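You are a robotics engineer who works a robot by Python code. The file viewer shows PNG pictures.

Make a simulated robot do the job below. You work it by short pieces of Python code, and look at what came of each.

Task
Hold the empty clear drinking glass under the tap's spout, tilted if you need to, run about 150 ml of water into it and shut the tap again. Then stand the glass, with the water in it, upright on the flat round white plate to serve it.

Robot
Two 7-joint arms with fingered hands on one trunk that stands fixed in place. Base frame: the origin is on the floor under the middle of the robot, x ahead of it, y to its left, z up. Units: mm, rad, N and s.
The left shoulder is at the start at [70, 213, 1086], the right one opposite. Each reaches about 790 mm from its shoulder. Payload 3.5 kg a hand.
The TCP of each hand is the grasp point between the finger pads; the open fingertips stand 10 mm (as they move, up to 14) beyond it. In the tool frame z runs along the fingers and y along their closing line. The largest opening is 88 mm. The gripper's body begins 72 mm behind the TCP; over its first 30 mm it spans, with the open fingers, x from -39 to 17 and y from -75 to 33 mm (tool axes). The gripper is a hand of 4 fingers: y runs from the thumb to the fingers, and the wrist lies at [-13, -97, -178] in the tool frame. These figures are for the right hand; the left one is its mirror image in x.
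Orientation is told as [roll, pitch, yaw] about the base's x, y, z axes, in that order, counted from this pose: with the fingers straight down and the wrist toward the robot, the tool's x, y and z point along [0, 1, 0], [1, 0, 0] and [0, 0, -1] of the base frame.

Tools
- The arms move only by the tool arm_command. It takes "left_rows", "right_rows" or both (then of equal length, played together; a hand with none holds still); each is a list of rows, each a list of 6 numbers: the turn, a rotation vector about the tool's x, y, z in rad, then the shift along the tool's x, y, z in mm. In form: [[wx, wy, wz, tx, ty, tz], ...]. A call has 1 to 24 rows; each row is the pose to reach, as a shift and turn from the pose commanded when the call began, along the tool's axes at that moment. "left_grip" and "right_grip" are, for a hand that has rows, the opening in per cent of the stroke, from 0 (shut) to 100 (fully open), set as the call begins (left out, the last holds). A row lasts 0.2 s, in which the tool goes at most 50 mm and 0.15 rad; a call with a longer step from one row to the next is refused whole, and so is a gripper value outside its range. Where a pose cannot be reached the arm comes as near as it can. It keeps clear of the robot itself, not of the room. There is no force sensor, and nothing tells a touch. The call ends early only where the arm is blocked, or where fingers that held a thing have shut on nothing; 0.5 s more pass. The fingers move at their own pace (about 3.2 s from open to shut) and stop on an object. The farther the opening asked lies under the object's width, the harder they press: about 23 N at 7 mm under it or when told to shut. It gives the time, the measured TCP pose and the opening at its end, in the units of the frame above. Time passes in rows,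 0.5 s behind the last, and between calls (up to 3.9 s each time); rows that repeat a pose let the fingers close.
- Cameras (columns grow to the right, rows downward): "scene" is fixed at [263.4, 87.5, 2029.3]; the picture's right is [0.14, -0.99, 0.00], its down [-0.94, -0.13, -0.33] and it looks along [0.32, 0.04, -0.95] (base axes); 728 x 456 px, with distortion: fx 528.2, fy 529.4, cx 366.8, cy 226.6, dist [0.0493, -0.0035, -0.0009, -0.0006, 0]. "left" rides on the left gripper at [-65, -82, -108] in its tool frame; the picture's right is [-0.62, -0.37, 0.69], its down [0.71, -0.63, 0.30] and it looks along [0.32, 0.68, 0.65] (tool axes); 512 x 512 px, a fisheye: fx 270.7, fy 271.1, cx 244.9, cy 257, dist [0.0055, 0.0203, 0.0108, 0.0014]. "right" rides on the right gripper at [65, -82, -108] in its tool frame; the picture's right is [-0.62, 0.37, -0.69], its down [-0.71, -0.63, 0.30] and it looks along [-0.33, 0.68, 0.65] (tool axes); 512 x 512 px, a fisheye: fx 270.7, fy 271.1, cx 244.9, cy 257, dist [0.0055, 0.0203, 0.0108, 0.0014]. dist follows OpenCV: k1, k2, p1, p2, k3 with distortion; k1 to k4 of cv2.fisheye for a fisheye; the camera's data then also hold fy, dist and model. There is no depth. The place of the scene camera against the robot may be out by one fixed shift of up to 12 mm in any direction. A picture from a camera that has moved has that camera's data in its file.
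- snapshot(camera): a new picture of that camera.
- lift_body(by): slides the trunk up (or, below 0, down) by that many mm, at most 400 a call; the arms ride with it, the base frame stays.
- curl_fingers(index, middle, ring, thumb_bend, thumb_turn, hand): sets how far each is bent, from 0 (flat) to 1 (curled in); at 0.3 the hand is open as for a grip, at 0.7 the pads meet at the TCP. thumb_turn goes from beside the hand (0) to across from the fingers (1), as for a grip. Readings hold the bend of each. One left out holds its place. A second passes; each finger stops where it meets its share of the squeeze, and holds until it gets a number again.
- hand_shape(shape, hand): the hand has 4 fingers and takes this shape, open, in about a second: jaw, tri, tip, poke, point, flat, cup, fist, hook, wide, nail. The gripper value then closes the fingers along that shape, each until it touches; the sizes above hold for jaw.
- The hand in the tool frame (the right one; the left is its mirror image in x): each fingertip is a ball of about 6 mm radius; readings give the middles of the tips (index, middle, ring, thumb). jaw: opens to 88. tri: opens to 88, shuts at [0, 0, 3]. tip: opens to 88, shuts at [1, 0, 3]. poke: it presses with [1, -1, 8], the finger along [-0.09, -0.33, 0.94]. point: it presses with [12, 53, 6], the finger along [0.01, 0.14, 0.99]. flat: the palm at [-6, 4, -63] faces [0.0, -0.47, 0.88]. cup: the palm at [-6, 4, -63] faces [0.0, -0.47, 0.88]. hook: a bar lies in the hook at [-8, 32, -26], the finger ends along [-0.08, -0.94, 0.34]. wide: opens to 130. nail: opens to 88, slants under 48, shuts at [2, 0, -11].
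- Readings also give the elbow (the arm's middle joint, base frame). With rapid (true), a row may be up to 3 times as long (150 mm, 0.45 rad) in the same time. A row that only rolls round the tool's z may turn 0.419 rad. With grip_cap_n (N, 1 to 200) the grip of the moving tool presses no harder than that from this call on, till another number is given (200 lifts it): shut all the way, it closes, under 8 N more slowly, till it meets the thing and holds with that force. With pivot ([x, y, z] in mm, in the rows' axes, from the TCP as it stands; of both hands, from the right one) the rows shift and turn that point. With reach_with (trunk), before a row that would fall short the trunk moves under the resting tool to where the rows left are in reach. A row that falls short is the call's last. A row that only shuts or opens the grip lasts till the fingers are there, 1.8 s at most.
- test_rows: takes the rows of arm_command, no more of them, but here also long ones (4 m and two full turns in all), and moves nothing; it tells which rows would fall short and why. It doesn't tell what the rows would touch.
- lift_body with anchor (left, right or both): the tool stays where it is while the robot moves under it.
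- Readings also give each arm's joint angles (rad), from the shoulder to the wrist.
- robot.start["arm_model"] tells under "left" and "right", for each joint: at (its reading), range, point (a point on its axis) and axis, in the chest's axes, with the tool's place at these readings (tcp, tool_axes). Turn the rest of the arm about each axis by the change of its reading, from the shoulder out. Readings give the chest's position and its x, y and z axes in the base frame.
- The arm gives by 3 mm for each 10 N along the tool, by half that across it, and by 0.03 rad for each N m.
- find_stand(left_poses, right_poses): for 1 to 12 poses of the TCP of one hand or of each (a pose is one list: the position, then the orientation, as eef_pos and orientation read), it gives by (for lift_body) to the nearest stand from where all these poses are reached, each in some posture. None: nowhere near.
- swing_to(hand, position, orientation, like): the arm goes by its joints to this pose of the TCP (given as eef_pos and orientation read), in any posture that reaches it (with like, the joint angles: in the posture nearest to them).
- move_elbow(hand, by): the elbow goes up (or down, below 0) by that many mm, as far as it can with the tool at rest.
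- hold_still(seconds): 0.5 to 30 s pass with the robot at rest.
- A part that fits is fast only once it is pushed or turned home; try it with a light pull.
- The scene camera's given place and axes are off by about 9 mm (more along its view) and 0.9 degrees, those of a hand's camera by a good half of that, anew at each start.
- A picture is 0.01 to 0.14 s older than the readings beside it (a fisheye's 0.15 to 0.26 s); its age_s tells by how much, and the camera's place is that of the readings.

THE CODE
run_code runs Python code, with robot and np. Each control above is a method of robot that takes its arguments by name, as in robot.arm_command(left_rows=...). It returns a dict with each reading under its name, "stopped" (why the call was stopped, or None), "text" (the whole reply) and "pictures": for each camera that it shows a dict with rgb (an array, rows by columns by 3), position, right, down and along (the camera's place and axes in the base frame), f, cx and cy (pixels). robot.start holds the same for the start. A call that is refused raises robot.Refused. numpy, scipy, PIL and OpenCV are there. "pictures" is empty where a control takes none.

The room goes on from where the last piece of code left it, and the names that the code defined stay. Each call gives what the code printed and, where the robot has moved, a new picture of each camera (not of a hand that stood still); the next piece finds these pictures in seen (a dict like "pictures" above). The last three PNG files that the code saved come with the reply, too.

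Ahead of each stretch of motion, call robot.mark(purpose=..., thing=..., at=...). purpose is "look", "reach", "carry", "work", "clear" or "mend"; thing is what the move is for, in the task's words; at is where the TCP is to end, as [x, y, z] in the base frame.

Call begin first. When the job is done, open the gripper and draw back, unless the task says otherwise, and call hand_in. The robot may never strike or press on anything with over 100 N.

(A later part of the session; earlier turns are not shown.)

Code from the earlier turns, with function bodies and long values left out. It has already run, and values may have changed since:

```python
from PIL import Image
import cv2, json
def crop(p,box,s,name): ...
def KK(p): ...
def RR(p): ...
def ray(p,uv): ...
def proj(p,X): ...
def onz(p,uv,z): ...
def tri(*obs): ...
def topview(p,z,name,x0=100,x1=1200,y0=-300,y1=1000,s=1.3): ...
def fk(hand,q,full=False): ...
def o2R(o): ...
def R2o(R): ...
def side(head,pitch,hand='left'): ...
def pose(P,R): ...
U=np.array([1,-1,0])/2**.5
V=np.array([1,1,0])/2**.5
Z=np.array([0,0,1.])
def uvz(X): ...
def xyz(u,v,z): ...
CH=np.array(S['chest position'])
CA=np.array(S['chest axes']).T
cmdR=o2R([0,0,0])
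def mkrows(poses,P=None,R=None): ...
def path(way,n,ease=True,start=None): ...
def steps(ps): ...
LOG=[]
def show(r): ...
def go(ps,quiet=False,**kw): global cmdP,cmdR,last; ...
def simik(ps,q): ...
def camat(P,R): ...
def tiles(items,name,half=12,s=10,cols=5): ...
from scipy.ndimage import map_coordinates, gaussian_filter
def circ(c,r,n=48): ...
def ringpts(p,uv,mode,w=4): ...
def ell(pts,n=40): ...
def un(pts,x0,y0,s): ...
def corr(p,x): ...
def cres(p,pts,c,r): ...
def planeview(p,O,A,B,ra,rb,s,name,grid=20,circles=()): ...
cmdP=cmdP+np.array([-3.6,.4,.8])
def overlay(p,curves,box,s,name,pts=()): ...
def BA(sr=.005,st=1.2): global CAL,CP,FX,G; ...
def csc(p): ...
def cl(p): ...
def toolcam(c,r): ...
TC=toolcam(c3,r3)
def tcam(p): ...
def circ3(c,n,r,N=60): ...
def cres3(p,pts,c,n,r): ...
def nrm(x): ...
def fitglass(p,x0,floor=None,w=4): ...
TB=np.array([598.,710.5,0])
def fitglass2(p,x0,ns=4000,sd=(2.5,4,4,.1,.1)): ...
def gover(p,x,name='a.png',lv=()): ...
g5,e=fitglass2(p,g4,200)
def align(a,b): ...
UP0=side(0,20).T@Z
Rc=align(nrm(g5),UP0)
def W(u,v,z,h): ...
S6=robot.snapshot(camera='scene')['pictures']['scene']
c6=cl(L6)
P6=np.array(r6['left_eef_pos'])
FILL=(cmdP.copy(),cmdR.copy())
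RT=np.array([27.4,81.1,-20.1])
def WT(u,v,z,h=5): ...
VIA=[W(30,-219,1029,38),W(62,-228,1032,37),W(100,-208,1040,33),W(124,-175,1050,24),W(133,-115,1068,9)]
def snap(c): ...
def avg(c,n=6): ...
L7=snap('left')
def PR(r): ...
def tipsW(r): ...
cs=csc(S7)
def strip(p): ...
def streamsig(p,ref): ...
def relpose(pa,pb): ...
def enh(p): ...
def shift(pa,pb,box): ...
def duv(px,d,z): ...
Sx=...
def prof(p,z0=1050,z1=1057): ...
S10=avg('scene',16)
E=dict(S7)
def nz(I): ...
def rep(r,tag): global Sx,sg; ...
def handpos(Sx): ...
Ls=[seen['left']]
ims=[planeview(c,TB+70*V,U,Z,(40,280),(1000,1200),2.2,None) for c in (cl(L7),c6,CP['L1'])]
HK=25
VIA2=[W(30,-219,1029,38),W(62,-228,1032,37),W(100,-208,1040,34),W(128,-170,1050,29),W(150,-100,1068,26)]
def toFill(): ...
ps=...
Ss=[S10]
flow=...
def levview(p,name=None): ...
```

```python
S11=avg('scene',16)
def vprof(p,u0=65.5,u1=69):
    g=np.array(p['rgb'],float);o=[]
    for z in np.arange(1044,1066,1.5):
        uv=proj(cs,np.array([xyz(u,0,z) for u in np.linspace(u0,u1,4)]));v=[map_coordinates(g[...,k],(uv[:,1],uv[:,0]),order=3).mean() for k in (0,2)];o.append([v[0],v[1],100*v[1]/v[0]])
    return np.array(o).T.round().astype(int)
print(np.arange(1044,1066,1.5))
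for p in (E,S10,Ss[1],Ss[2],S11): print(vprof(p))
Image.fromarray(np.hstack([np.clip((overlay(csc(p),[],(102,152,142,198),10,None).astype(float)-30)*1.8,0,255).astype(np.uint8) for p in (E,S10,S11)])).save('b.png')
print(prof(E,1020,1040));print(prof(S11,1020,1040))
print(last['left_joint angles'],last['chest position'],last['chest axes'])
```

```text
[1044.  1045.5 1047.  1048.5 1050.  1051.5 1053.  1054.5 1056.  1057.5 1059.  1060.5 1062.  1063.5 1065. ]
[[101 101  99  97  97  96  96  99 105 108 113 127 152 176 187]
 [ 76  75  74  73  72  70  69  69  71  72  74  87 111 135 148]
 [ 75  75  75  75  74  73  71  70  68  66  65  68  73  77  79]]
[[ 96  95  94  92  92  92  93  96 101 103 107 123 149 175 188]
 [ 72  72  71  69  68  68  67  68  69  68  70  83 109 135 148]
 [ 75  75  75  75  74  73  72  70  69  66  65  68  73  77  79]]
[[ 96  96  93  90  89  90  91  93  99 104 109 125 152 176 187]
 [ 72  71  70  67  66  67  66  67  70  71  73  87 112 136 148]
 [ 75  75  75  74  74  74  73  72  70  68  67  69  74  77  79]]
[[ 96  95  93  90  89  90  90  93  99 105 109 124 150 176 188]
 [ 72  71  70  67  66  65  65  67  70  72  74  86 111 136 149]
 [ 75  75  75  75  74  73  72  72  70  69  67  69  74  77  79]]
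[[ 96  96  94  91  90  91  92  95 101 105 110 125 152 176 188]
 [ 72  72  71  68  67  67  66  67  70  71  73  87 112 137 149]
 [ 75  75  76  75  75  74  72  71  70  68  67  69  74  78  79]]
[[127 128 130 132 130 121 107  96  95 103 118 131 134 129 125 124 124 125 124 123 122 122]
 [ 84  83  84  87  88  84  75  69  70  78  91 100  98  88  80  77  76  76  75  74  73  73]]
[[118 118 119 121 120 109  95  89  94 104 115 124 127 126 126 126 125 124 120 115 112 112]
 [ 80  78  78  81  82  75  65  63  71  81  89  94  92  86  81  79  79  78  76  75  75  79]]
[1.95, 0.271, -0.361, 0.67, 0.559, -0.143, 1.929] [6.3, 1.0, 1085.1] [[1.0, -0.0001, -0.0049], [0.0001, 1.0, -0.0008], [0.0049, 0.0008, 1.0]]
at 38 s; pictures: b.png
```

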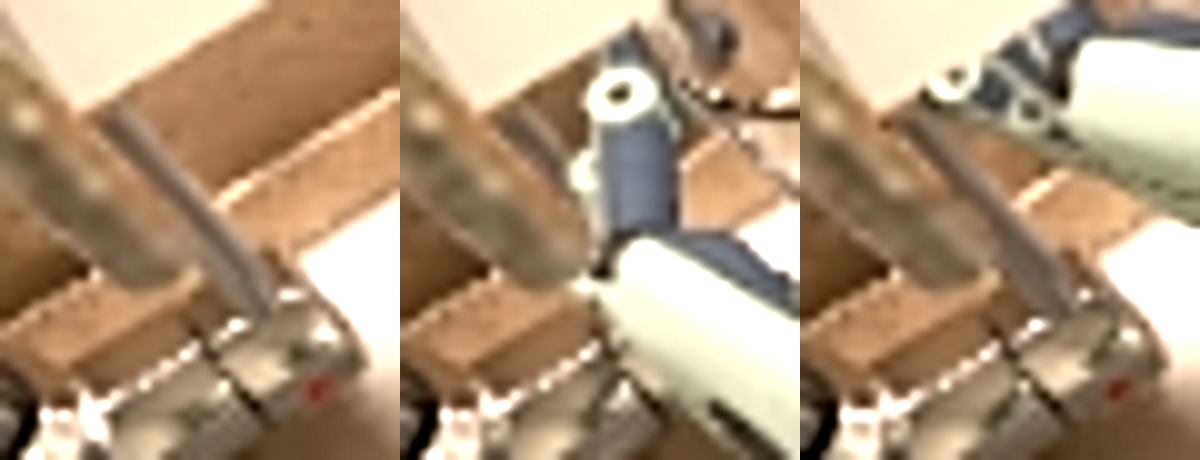

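```python
L11=avg('left',6);r11=last
r12=go([WT(76,8,1046,HK),WT(83,5,1046,HK)],quiet=True);rep(r12,'off')
S12=avg('scene',16);L12=avg('left',6)
print(r12['chest position'],r12['chest axes'])
for z0,z1 in ((1040,1054),(1020,1040),(990,1010)):
    print(z0);print(prof(S11,z0,z1));print(prof(S12,z0,z1))
print(vprof(S11));print(vprof(S12))
A=nz(np.array(S11['rgb'],float));B=nz(np.array(S12['rgb'],float));d=(A-B).mean(2)[152:198,102:142]
D=cv2.resize(np.clip(128+12*d,0,255).astype(np.uint8),None,fx=10,fy=10,interpolation=cv2.INTER_NEAREST)
Image.fromarray(np.hstack([np.clip((overlay(csc(p),[],(102,152,142,198),10,None).astype(float)-30)*1.8,0,255).astype(np.uint8) for p in (S11,S12)]+[np.dstack([D]*3)])).save('b.png')
```

```text
off 39.4 rigid [  84.647    6.323 1045.354] tip [  80.518    4.822 1045.431] defl [ 0.1  3.3 -2.9] roterr [-0.     0.002  0.001] sig [0.005 0.074]
[4.3, 1.4, 1084.6] [[1.0, -0.0001, -0.0039], [0.0, 1.0, -0.0006], [0.0039, 0.0006, 1.0]]
1040
[[130 123 119 123 132 128 108  87  82  89 101 109 113 112 106 101 101 103 109 116 114  99]
 [ 89  80  75  79  90  91  75  60  58  67  78  85  86  83  76  71  71  77  86  97  99  87]]
[[121 114 109 112 123 125 107  88  83  91 103 110 111 109 104  98  87  75  72  83  98 106]
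 [ 84  75  68  71  85  90  77  62  59  68  81  86  84  79  73  67  58  48  48  61  79  90]]
1020
[[118 118 119 121 120 109  95  89  94 104 115 124 127 126 126 126 125 124 120 115 112 112]
 [ 80  78  78  81  82  75  65  63  71  81  89  94  92  86  81  79  79  78  76  75  75  79]]
[[118 112 108 111 115 109  96  88  92 103 115 124 123 116 112 113 114 116 116 114 111 106]
 [ 87  80  74  76  81  78  68  64  69  80  90  95  90  78  71  69  70  71  71  70  68  66]]
990
[[110 107 103  98  93  89  87  93 105 122 137 148 151 148 147 149 150 149 151 151 151 151]
 [ 80  80  77  74  72  69  68  72  82  93 103 107 104  98  94  95  94  94  95  95  95  95]]
[[106 103  99  96  93  89  86  90 103 121 138 148 150 147 146 148 148 148 148 148 147 149]
 [ 77  76  75  73  72  69  67  70  79  92 104 108 104  97  93  94  94  93  94  93  92  94]]
[[ 96  96  94  91  90  91  92  95 101 105 110 125 152 176 188]
 [ 72  72  71  68  67  67  66  67  70  71  73  87 112 137 149]
 [ 75  75  76  75  75  74  72  71  70  68  67  69  74  78  79]]
[[ 97  97  96  93  92  92  93  96 103 108 113 128 154 178 189]
 [ 74  74  73  70  69  68  67  68  71  73  75  88 114 138 150]
 [ 76  76  76  75  75  74  72  70  69  67  66  69  74  78  79]]
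at 39 s; pictures: scene, left, b.png
```

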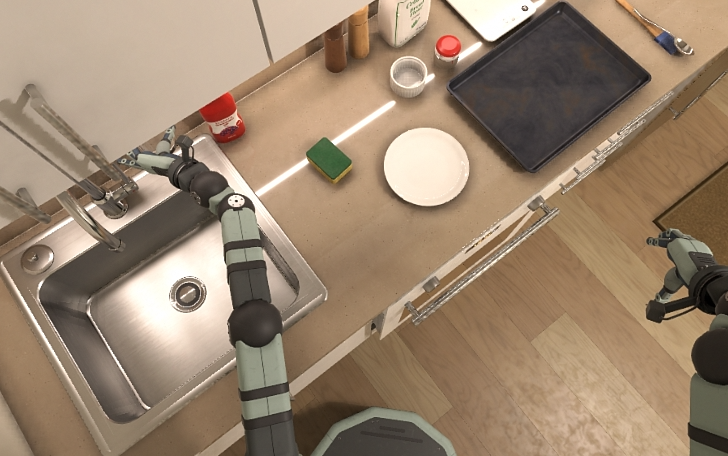

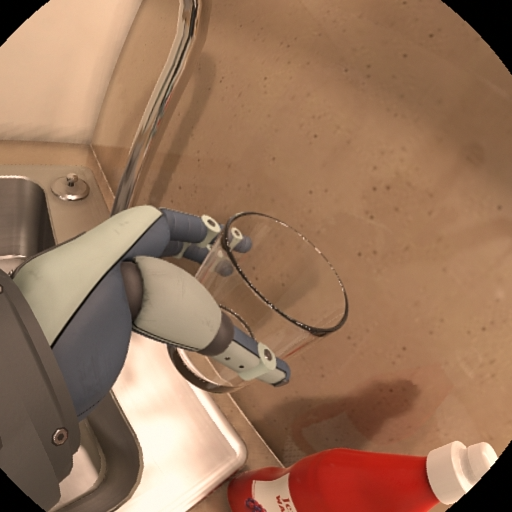

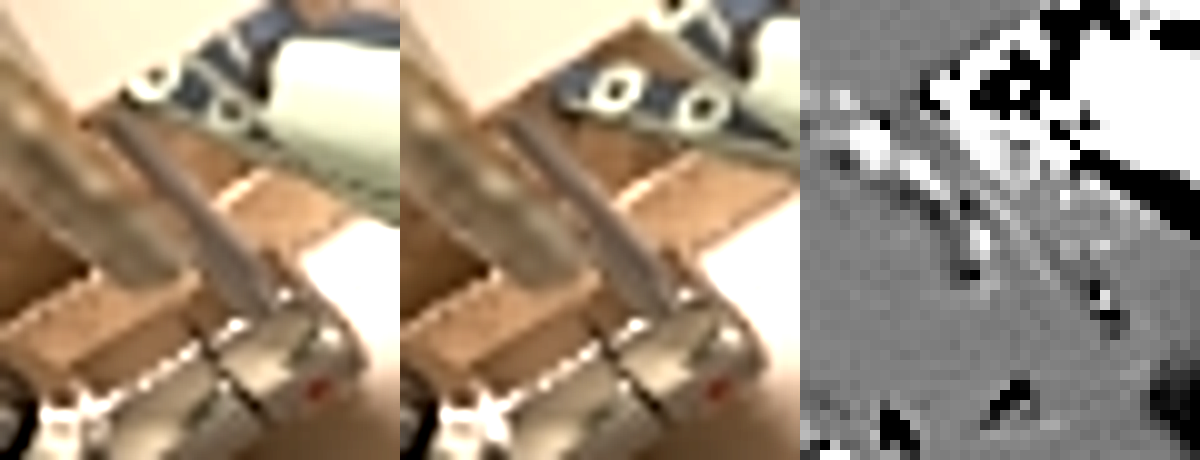

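```python
cm=[(48.5,4,1045),(58,4,1045),(60,4,1045),(62,4,1045),(61.5,1.5,1045),(61.5,-1,1045),(61.5,-3,1045),(61.5,-5,1045),(61.5,-7,1045),(61.5,-9,1045),(62,10,1046),(64,10,1046),(66,10,1046),(65,7,1046),(65,4,1046),(65,1,1046),(67.5,14,1046),(67.5,11,1046),(67.5,8,1046),(83,5,1046)]
M=np.array([U,V,Z])
for c,r in zip(cm,LOG[-20:]):
    P,R=PR(r);p,T=fk('left',r['left_joint angles']);x=p+T@RT
    a=uvz(CA@x+CH);b=uvz(np.array(r['chest axes']).T@x+np.array(r['chest position']));e=uvz(P+R@RT)
    print(c,'total',(e-c).round(1),'joints',(a-c).round(1),'trunk',(b-a).round(1),'rest',(e-b).round(1),'finger',(M@R@(np.array(r['left_fingertips'][2])-RT)).round(1))
```

```text
(48.5, 4, 1045) total [ 0.7  1.3 -0.8] joints [-2.2 -0.7  2.3] trunk [ 1.5  0.9 -1.5] rest [ 1.4  1.1 -1.5] finger [0. 0. 0.]
(58, 4, 1045) total [ 0.1  1.4 -1. ] joints [-2.7 -1.2  1.6] trunk [ 1.   1.1 -1.7] rest [ 1.8  1.6 -0.9] finger [-1.4 -0.6 -0.9]
(60, 4, 1045) total [-0.3  0.6 -1. ] joints [-1.9 -1.2  2.9] trunk [ 1.   2.  -2.8] rest [ 0.5 -0.2 -1.1] finger [-4.2 -0.2 -0.6]
(62, 4, 1045) total [-3.8  2.5 -0.7] joints [-4.8 -0.9  2. ] trunk [-0.6  0.9 -2.2] rest [ 1.6  2.5 -0.5] finger [-1.1 -0.3  1.7]
(61.5, 1.5, 1045) total [-0.6  2.1 -0.5] joints [-1.3 -0.1  3.7] trunk [ 0.1  1.4 -2.5] rest [ 0.6  0.8 -1.8] finger [-3.9  0.1 -0.7]
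(61.5, -1, 1045) total [-3.1  1.3 -1.1] joints [-4.2 -0.7  3.5] trunk [-0.6  0.  -3.2] rest [ 1.7  2.  -1.3] finger [-1.3  0.  -0.9]
(61.5, -3, 1045) total [-1.4  1.1  0.5] joints [-2.5 -0.7  3.4] trunk [-0.3 -0.2 -3.1] rest [1.5 2.  0.2] finger [-0.3  0.3 -1.3]
(61.5, -5, 1045) total [ 0.5 -0.2  0.7] joints [-1.7 -1.8  4.2] trunk [ 1.   0.3 -1.2] rest [ 1.3  1.2 -2.2] finger [ 1.1  1.2 -1.8]
(61.5, -7, 1045) total [ 3.2  0.4 -0.4] joints [ 0.4 -1.8  4.5] trunk [-0.1  1.4 -2.2] rest [ 2.9  0.8 -2.6] finger [2.2 1.7 1. ]
(61.5, -9, 1045) total [2.1 0.1 0.1] joints [-1.3 -1.8  4.5] trunk [-0.4  1.5 -2.3] rest [ 3.8  0.4 -2. ] finger [-3.8  0.4  0. ]
(62, 10, 1046) total [-0.7  1.7 -0.7] joints [-1.1 -0.8  5. ] trunk [ 0.   1.6 -2.8] rest [ 0.4  0.9 -3. ] finger [-6.1 -1.1 -0.2]
(64, 10, 1046) total [-4.2  1.   1.2] joints [-5.1 -1.4  3.9] trunk [-0.2 -0.1 -3.3] rest [1.1 2.5 0.6] finger [-2.5 -0.4 -0.5]
(66, 10, 1046) total [-6.4  1.2 -0.4] joints [-5.1 -1.2  4. ] trunk [-0.6 -0.1 -3.3] rest [-0.7  2.6 -1.1] finger [-4.1  1.   0.3]
(65, 7, 1046) total [-5.1  1.7 -0.3] joints [-4.9 -1.3  4.9] trunk [-1.6  0.7 -3.5] rest [ 1.4  2.3 -1.7] finger [-4.1  1.   0.4]
(65, 4, 1046) total [-4.   1.7 -0.3] joints [-5.  -1.3  5.2] trunk [-1.3  0.3 -3.1] rest [ 2.3  2.6 -2.3] finger [-4.1  1.   0.3]
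(65, 1, 1046) total [-4.7  1.   1. ] joints [-5.  -1.5  5.8] trunk [-1.1  1.3 -2.9] rest [ 1.5  1.2 -1.8] finger [-4.1  1.   0.3]
(67.5, 14, 1046) total [ 3.   3.2 -1.3] joints [-0.8  0.6  3.7] trunk [ 2.6  0.4 -3.7] rest [ 1.2  2.2 -1.4] finger [0.2 0.8 0. ]
(67.5, 11, 1046) total [ 1.1  3.6 -0.4] joints [-2.2  0.9  4.9] trunk [ 2.5  2.9 -3.5] rest [ 0.8 -0.2 -1.8] finger [ 2.7  3.3 -0.8]
(67.5, 8, 1046) total [ 3.6  4.1 -1.1] joints [-1.1  1.2  4.5] trunk [ 2.8  2.7 -3.4] rest [ 1.9  0.1 -2.2] finger [ 2.7  3.2 -0.8]
(83, 5, 1046) total [ 1.6  1.3 -0.6] joints [-1.1 -0.6  4.3] trunk [ 1.1  1.6 -3.1] rest [ 1.7  0.4 -1.8] finger [-4.1 -1.5  0.1]
at 39 s; pictures: none, as the robot has not moved
```

```python
def toFill():
    P=uvz(cmdP+cmdR@RT)
    return path([WT(P[0],P[1]-30,1046,HK)]+VIA2[::-1]+[FILL],10)
robot.mark(purpose='work',thing='tap lever, open a little',at=WT(70,2,1046,HK)[0].round().tolist())
ps=[WT(83,-5,1046,HK),WT(76,-11,1046,HK),WT(70,-10,1046,HK),WT(70,-6,1046,HK),WT(70,-4,1046,HK)]
Ss=[S12]
for vv in (-4,-2):
    r=go(ps if vv==-4 else [WT(70,vv,1046,HK)],quiet=True)
    if rep(r,vv):
        flow=True;Ss.append(Sx);robot.mark(purpose='carry',thing='drinking glass, to under the spout',at=FILL[0].round().tolist());rF=go(toFill());break
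    Ss.append(Sx);print(r['chest position'])
if not flow: print(steps(toFill()))
Image.fromarray(np.hstack([levview(s_) for s_ in Ss])).save('a.png')
crop(Sx,(85,130,215,310),6,'b.png')
```

```text
-4 41.0 rigid [  70.99    -2.336 1046.054] tip [  64.05    -5.723 1047.399] defl [-0.8  5.1 -5.9] roterr [-0.003  0.001  0.001] sig [0.008 0.073]
[4.2, 1.2, 1084.6]
-2 41.7 rigid [  71.172   -0.83  1045.276] tip [  61.534   -5.883 1048.877] defl [-2.7  6.7 -8.9] roterr [-0.     0.002  0.   ] sig [0.007 0.074]
[4.3, 1.4, 1084.6]
(np.float64(40.6872053514341), 0.06844278616000353)
at 42 s; pictures: scene, left, a.png, b.png
```

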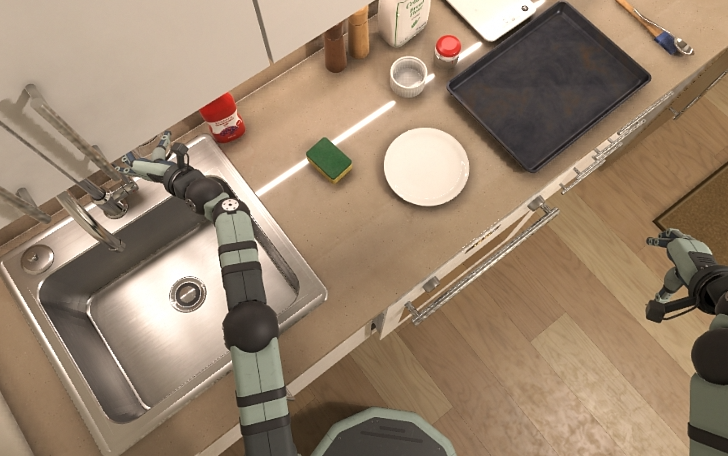

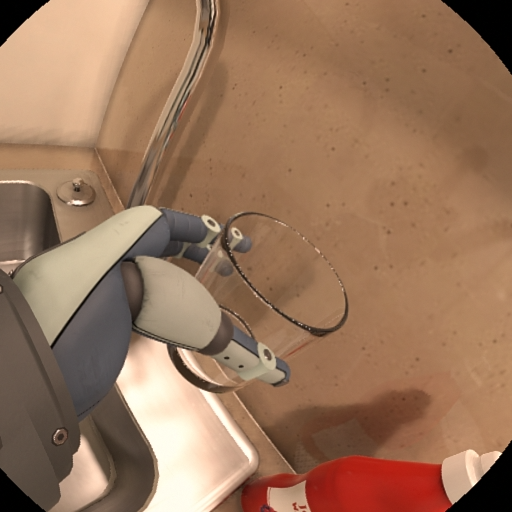

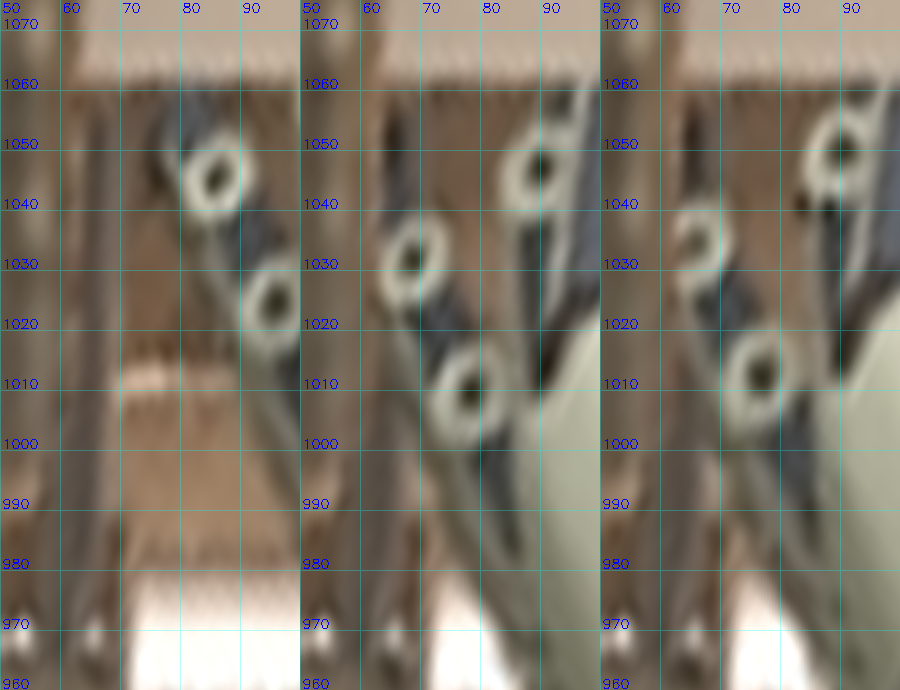

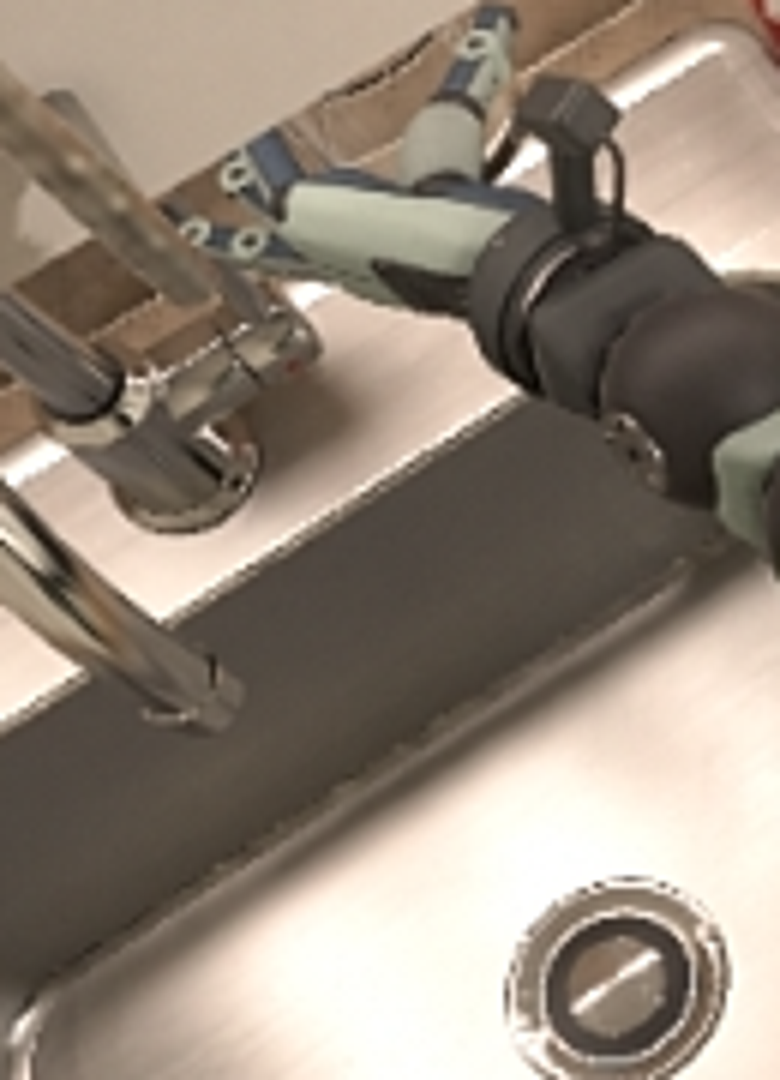

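```python
Ss=[S12]
for k in range(3):
    r=robot.hold_still(seconds=.5)
    if rep(r,k):
        flow=True;Ss.append(Sx);robot.mark(purpose='carry',thing='drinking glass, to under the spout',at=FILL[0].round().tolist());rF=go(toFill());break
    Ss.append(Sx);print(r['chest position'],r['left_bend'])
Image.fromarray(np.hstack([levview(s_) for s_ in Ss])).save('a.png')
```

```text
0 42.2 rigid [  71.237   -0.769 1045.703] tip [  61.596   -5.822 1049.295] defl [-2.7  6.7 -8.9] roterr [ 0.001 -0.     0.001] sig [0.004 0.075]
[4.3, 1.4, 1084.6] [0.34, 0.34, 0.0, 0.0, 1.0]
1 42.7 rigid [  71.379   -0.91  1045.803] tip [  61.738   -5.963 1049.395] defl [-2.7  6.7 -8.9] roterr [ 0.001 -0.     0.001] sig [0.003 0.074]
[4.2, 1.4, 1084.6] [0.34, 0.34, 0.0, 0.0, 1.0]
2 43.2 rigid [  71.379   -0.91  1045.703] tip [  60.622   -6.33  1048.61 ] defl [-2.   7.7 -9.5] roterr [ 0.001 -0.     0.001] sig [0.005 0.072]
[4.2, 1.4, 1084.6] [0.34, 0.34, 0.0, 0.0, 1.0]
at 43 s; pictures: scene, a.png
```

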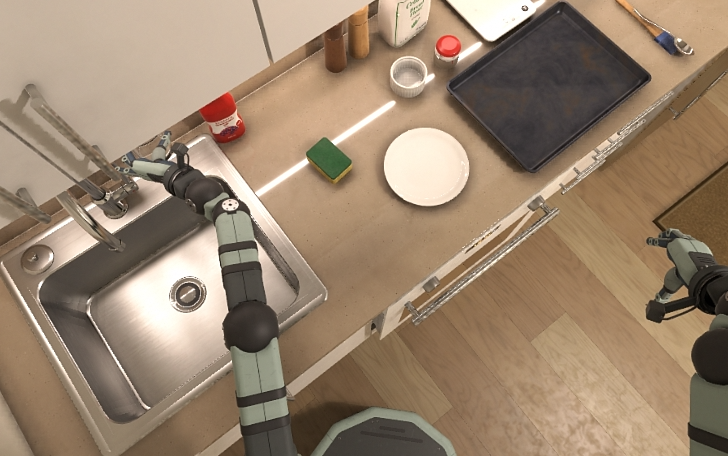

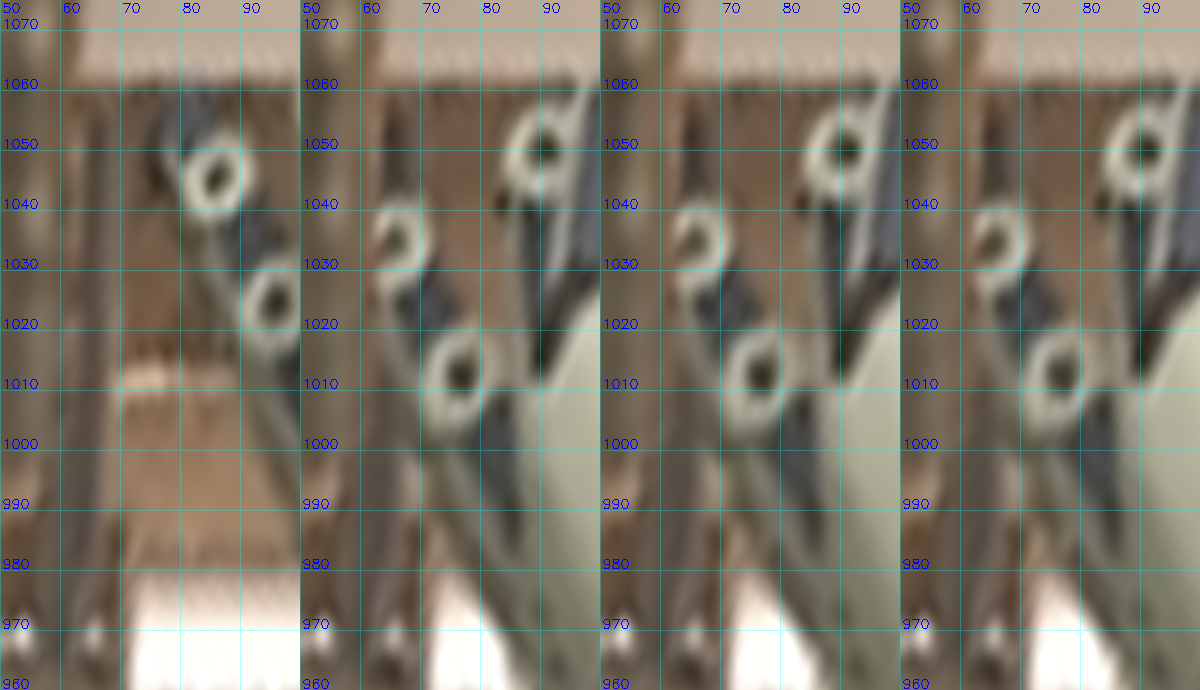

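```python
def WA(u,v,z,h,tip):
    R=side(h,20)@Rc;return (xyz(u,v,z)-R@np.array(tip),R)
tp=np.array(r['left_fingertips'][2])
ps=path([WA(64,-14,1047,17,tp),WA(66,-14,1046,-3,tp)],5);print(steps(ps))
for q,pts,e in simik(ps,r['left_joint angles'])[-1:]: print(uvz(pts[4]).round(),uvz(pts[5]).round(),uvz(pts[6]).round())
r=go(ps,quiet=True);rep(r,'front');print(r['left_fingertips'],r['chest position'])
Image.fromarray(levview(Sx)).save('a.png')
crop(Sx,(85,130,215,310),6,'b.png')
```

```text
(np.float64(14.382299276239504), 0.14373299725284183)
[  68. -299. 1157.] [  77. -241. 1115.] [  89. -189. 1101.]
front 45.4 rigid [  78.878  -12.584 1043.727] tip [  66.842  -12.323 1046.66 ] defl [-2.   7.7 -9.5] roterr [-0.001  0.003  0.   ] sig [0.006 0.037]
[[-10.2, 44.8, 4.0], [10.8, 44.9, 4.8], [25.4, 88.8, -29.6], [10.6, -38.8, 3.1]] [3.8, 1.5, 1085.0]
at 45 s; pictures: scene, left, a.png, b.png
```

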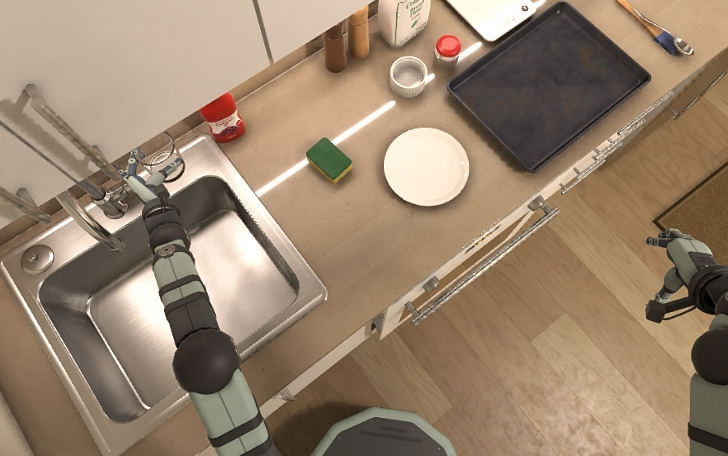

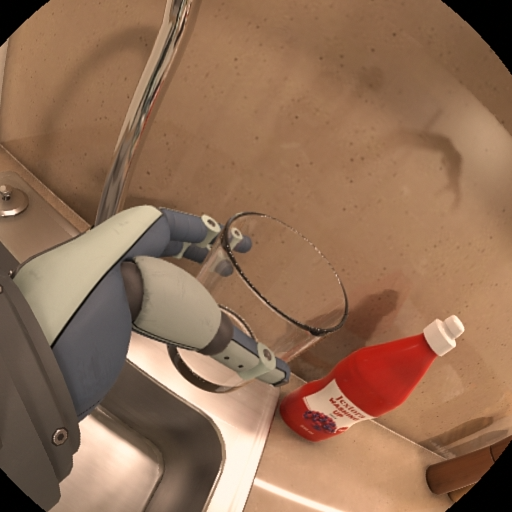

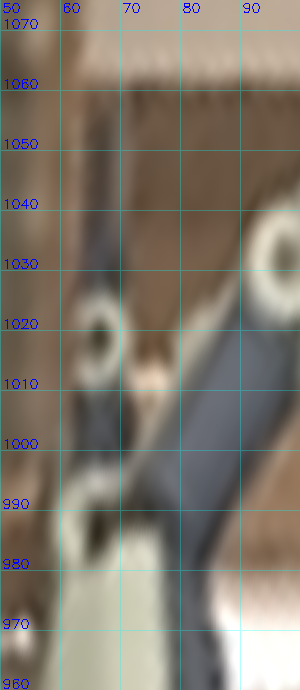

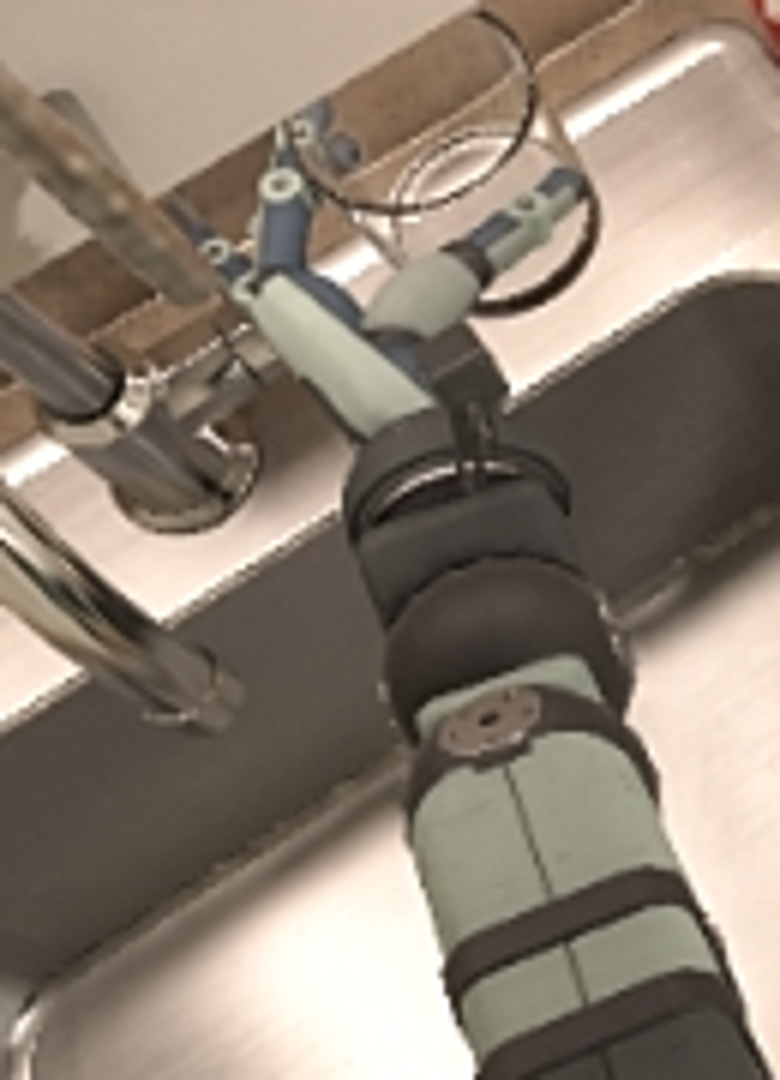

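```python
def toFill():
    P=uvz(cmdP+cmdR@tp)
    return path([WA(P[0],P[1]-30,1046,0,tp)]+VIA[::-1]+[FILL],11)
Ss=[Sx]
for vv in (-6,-4,-2):
    r=go([WA(66.3,-9,1046,-3,tp)]*(vv==-6)+[WA(66.3,vv,1046,-3,tp)],quiet=True)
    if rep(r,vv):
        flow=True;Ss.append(Sx);robot.mark(purpose='carry',thing='drinking glass, to under the spout',at=FILL[0].round().tolist());print(steps(toFill()));rF=go(toFill());break
    P,R=PR(r);lag=uvz(P+R@tp)-[66.3,vv,1046]
    Ss.append(Sx);print('lag',lag,r['chest position'])
    if lag[1]<-1.2: break
Image.fromarray(np.hstack([levview(s_) for s_ in Ss])).save('a.png')
crop(Sx,(85,130,215,310),6,'b.png')
```

```text
-6 46.3 rigid [  77.936   -6.065 1043.73 ] tip [  70.96    -5.555 1042.802] defl [ 1.3  5.1 -4.7] roterr [-0.004  0.004  0.   ] sig [0.006 0.105]
lag [-0.396  0.161  0.68 ] [4.4, 0.5, 1085.9]
-4 46.8 rigid [  78.529   -1.703 1042.456] tip [  80.164   -1.405 1042.049] defl [ 0.2 -0.8  1.5] roterr [-0.002  0.002  0.002] sig [0.004 0.096]
lag [ 0.194  2.538 -0.603] [4.8, 0.9, 1085.9]
-2 47.5 rigid [  78.883   -0.784 1043.656] tip [  80.518   -0.486 1043.249] defl [ 0.2 -0.8  1.5] roterr [-0.002  0.002  0.002] sig [0.003 0.085]
lag [0.548 1.457 0.597] [4.8, 1.0, 1085.9]
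at 47 s; pictures: scene, left, a.png, b.png
```

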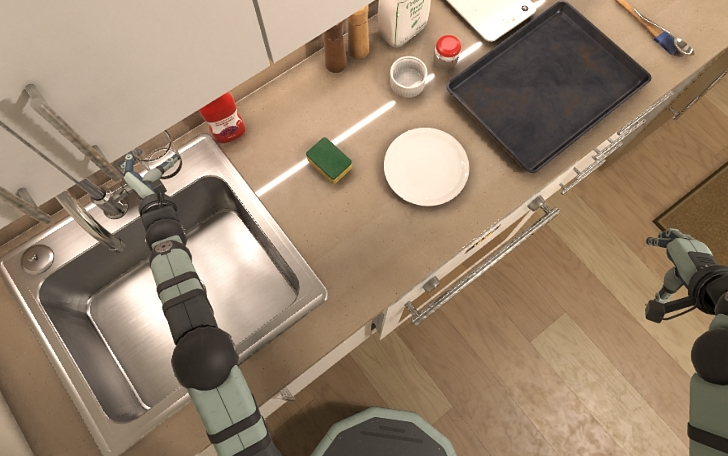

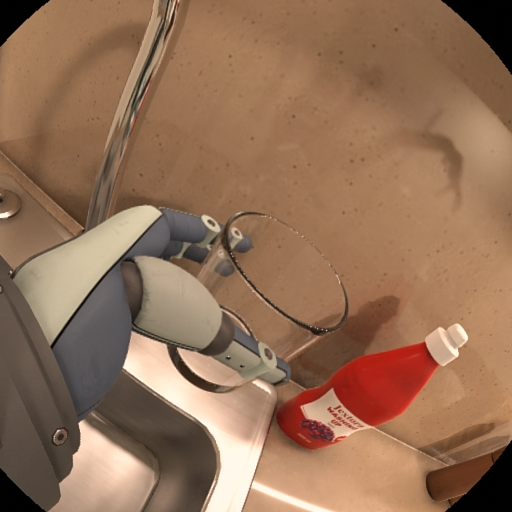

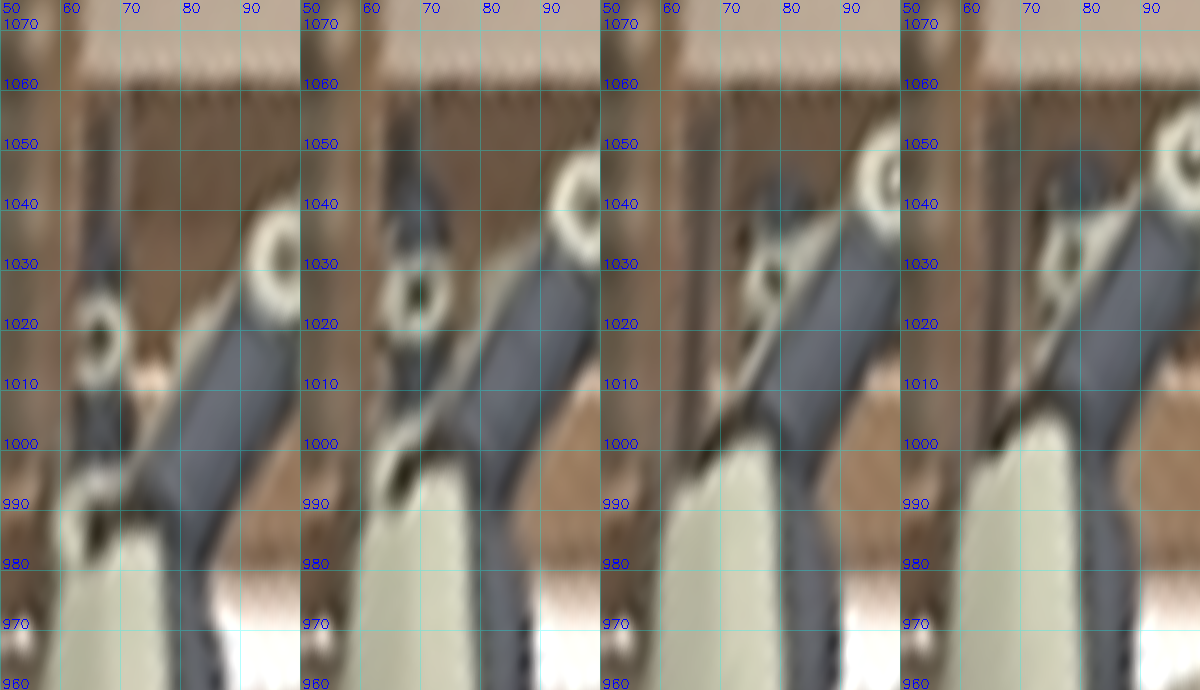

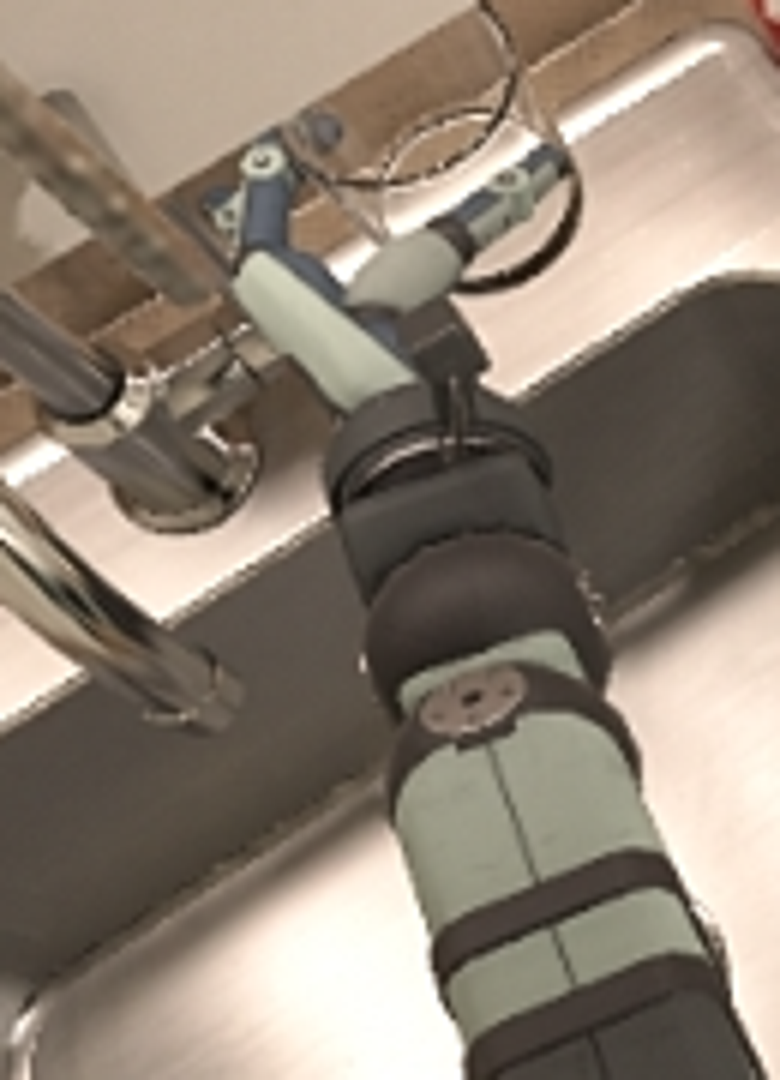

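```python
HK=23
def toFill():
    P=uvz(cmdP+cmdR@RT)
    a=WT(P[0]+28,P[1]+1,1048,HK)
    return [a]+path([WT(P[0]+28,P[1]-30,1046,HK)]+VIA2[::-1]+[FILL],10,start=a)
robot.mark(purpose='work',thing='tap lever, open a little',at=WT(64,5,1048,HK)[0].round().tolist())
ps=[WT(83,2,1046,4),WT(84,7,1047,11),WT(82,13,1048,17),WT(76,19,1048,22),WT(70,19,1048,HK),WT(66,18,1048,HK),WT(63.5,16,1048,HK)]
print(steps(ps),robot.test_rows(left_rows=mkrows(ps))['text'].split('left fingertips')[0],[round(uvz(P+R@g5[:3])[1]+40) for P,R in ps])
Ss=[S12]
for vv in (16,13,10,7):
    r=go(ps if vv==16 else [WT(63.5,vv,1048,HK)],quiet=True)
    if rep(r,vv):
        flow=True;Ss.append(Sx);robot.mark(purpose='carry',thing='drinking glass, to under the spout',at=FILL[0].round().tolist());rF=go(toFill());break
    P,R=PR(r);lag=uvz(P+R@RT)-[64.7,vv+1.2,1047.3];print('lag',lag,r['chest position'],r['left_fingertips'])
    Ss.append(Sx)
    if np.linalg.norm(lag[:2])>7: break
Image.fromarray(np.hstack([levview(s_) for s_ in Ss])).save('a.png')
crop(Sx,(85,130,215,310),6,'b.png')
```

```text
(np.float64(16.253706561133953), 0.1221730476396031) every row is in reach
 [13, 28, 42, 55, 57, 56, 54]
16 49.4 rigid [  68.576   19.232 1047.846] tip [  71.69    22.048 1048.187] defl [-0.9 -1.8  3.7] roterr [ 0.007 -0.    -0.   ] sig [0.008 0.074]
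lag [3.876 2.032 0.546] [4.7, 0.1, 1085.6] [[-10.2, 44.8, 4.0], [10.8, 44.9, 4.8], [26.5, 79.3, -16.4], [10.6, -38.8, 3.1]]
13 50.0 rigid [  68.685   16.014 1046.937] tip [  72.311   19.438 1047.067] defl [-0.8 -2.   4.5] roterr [ 0.009 -0.004 -0.004] sig [0.005 0.073]
lag [ 3.985  1.814 -0.363] [5.0, 0.1, 1085.6] [[-10.2, 44.8, 4.0], [10.8, 44.9, 4.8], [26.6, 79.1, -15.6], [10.6, -38.8, 3.1]]
10 50.7 rigid [  68.273   14.832 1047.868] tip [  71.917   18.237 1047.992] defl [-0.8 -2.   4.5] roterr [ 0.013 -0.004  0.   ] sig [0.006 0.074]
lag [3.573 3.632 0.568] [5.1, 0.2, 1085.6] [[-10.2, 44.8, 4.0], [10.8, 44.9, 4.8], [26.6, 79.1, -15.6], [10.6, -38.8, 3.1]]
7 51.4 rigid [  67.252   11.168 1048.546] tip [  74.435   14.775 1045.464] defl [ 2.4 -4.7  6.8] roterr [ 0.013 -0.004  0.001] sig [0.007 0.074]
lag [2.552 2.968 1.246] [4.5, 0.3, 1085.6] [[-10.2, 44.8, 4.0], [10.8, 44.9, 4.8], [29.8, 76.4, -13.3], [10.6, -38.8, 3.1]]
at 51 s; pictures: scene, left, a.png, b.png
```

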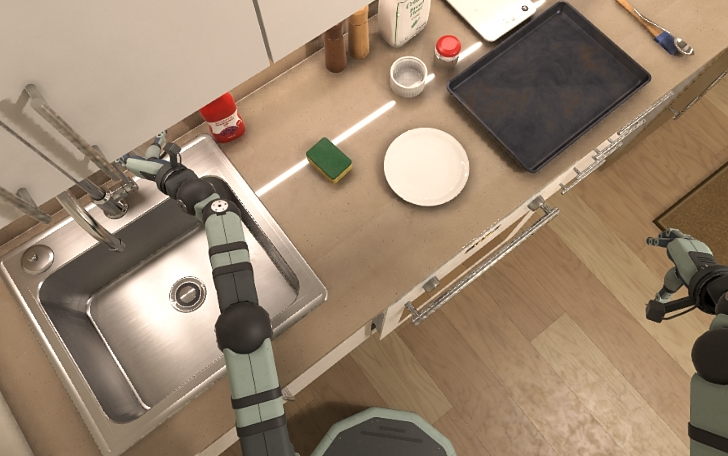

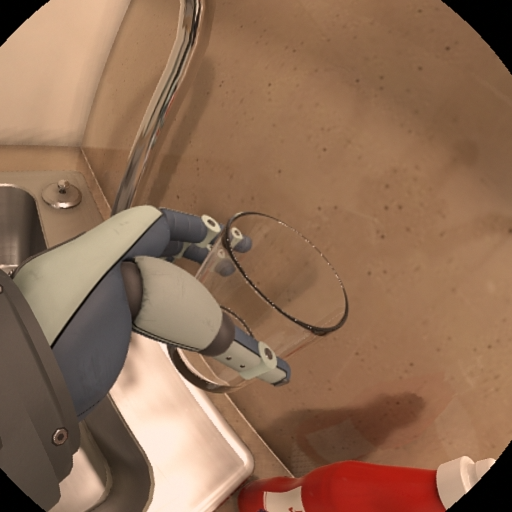

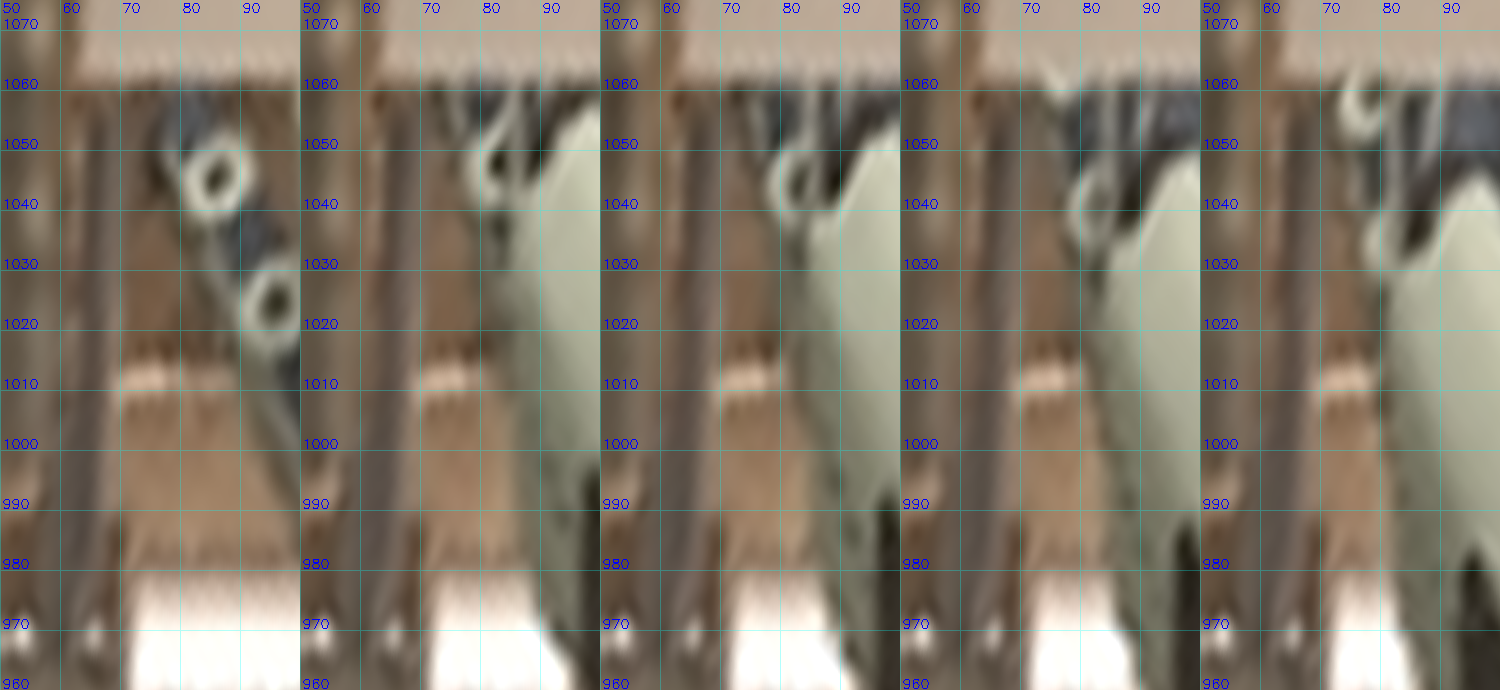

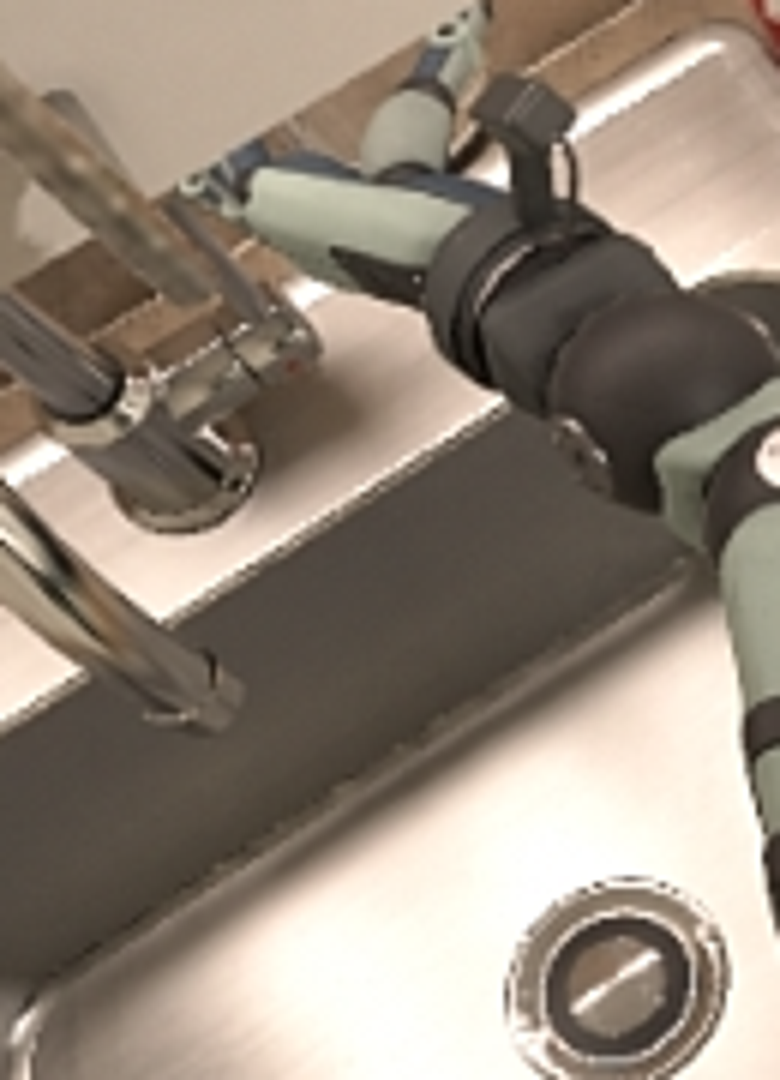

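```python
g7,e=fitglass2(seen['left'],g5,400);print(g7,e)
Rc=align(nrm(g7),UP0)
HP=-10;Rp=side(HP,20)@Rc
PARK=xyz(322,-270,0)
Pp=PARK+992.3*Z-Rp@g7[:3];print(uvz(Pp))
robot.mark(purpose='carry',thing='empty drinking glass, set down beside the sink to free the hand for the tap',at=Pp.round().tolist())
a=(cmdP+14*U+2*V,cmdR)
ps=[a]+path([(cmdP+30*U-35*V,side(20,20)@Rc),W(270,-200,1030,0),(Pp+18*Z,Rp)],12,start=a)+[(Pp+k*Z,Rp) for k in (9,4,1,-1)]
t=robot.test_rows(left_rows=mkrows(ps))['text'];print(steps(ps),t)
if t.startswith('every'): r13=go(ps)
```

```text
[-30.302  -1.572  -0.144  -0.155  -0.194] -30.078310223208128
[ 319.005 -275.585  962.626]
(np.float64(33.534050718722796), 0.06106575994717121) every row is in reach
left fingertips at the last pose, as now bent (base frame): [[645.0, 334.0, 964.0], [641.0, 332.0, 943.0], [625.0, 364.0, 924.0], [624.0, 252.0, 957.0]]
t 55.8 stop None P [631.2, 291.0, 964.3] err [2.497 0.939 2.674] rot err [-0.004  0.002 -0.002] gap 70.2 
 bend [0.34, 0.34, 0.0, 0.01, 1.0] tips [[-10.2, 44.8, 4.0], [10.8, 44.9, 4.8], [28.2, 84.4, -22.5], [10.6, -38.8, 3.1]] 
 q [2.251, -0.145, -0.014, 1.925, 0.733, 0.764, 2.391] elbow [317.1, 169.3, 1247.9] chest [3.1, -0.8, 1084.2]
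at 56 s; pictures: scene, left
```

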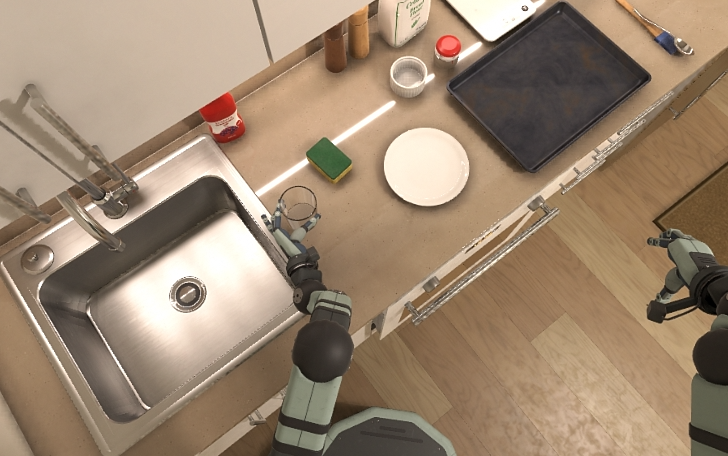

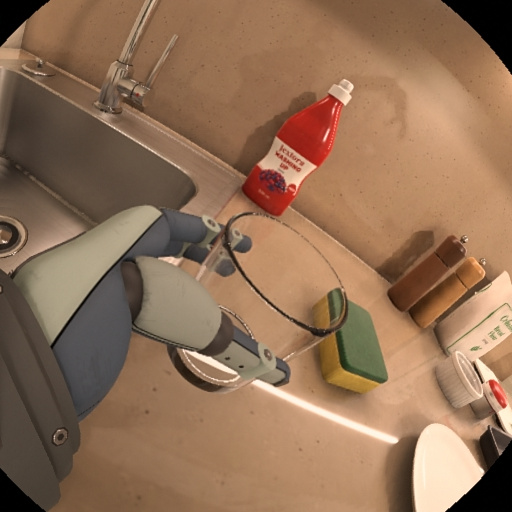

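```python
L13=avg('left',8);S13=avg('scene',4)
g8,e=fitglass2(L13,g7,300);P,R=PR(r13);print(g8,e,uvz(P+R@g8[:3]),R@nrm(g8))
print('shift in hand',shift(L12,L13,(222,230,250,300)),shift(L12,L13,(240,335,290,385)))
print('rim tri',tri((cl(L13),proj(TC,g8[:3])),(cs,(298,203))))
crop(L13,(85,25,190,125),9,'a.png');gover(L13,g8,'b.png');
```

```text
[-30.047  -1.799  -0.064  -0.158  -0.188] -35.97809627930938 [ 323.294 -267.694  993.729] [ 0.008 -0.004  1.   ]
shift in hand [ 1.    -0.972] [-0.339 -0.523]
rim tri (array([633.293, 290.656, 995.532]), array([0.263, 0.263]))
at 56 s; pictures: a.png, b.png
```

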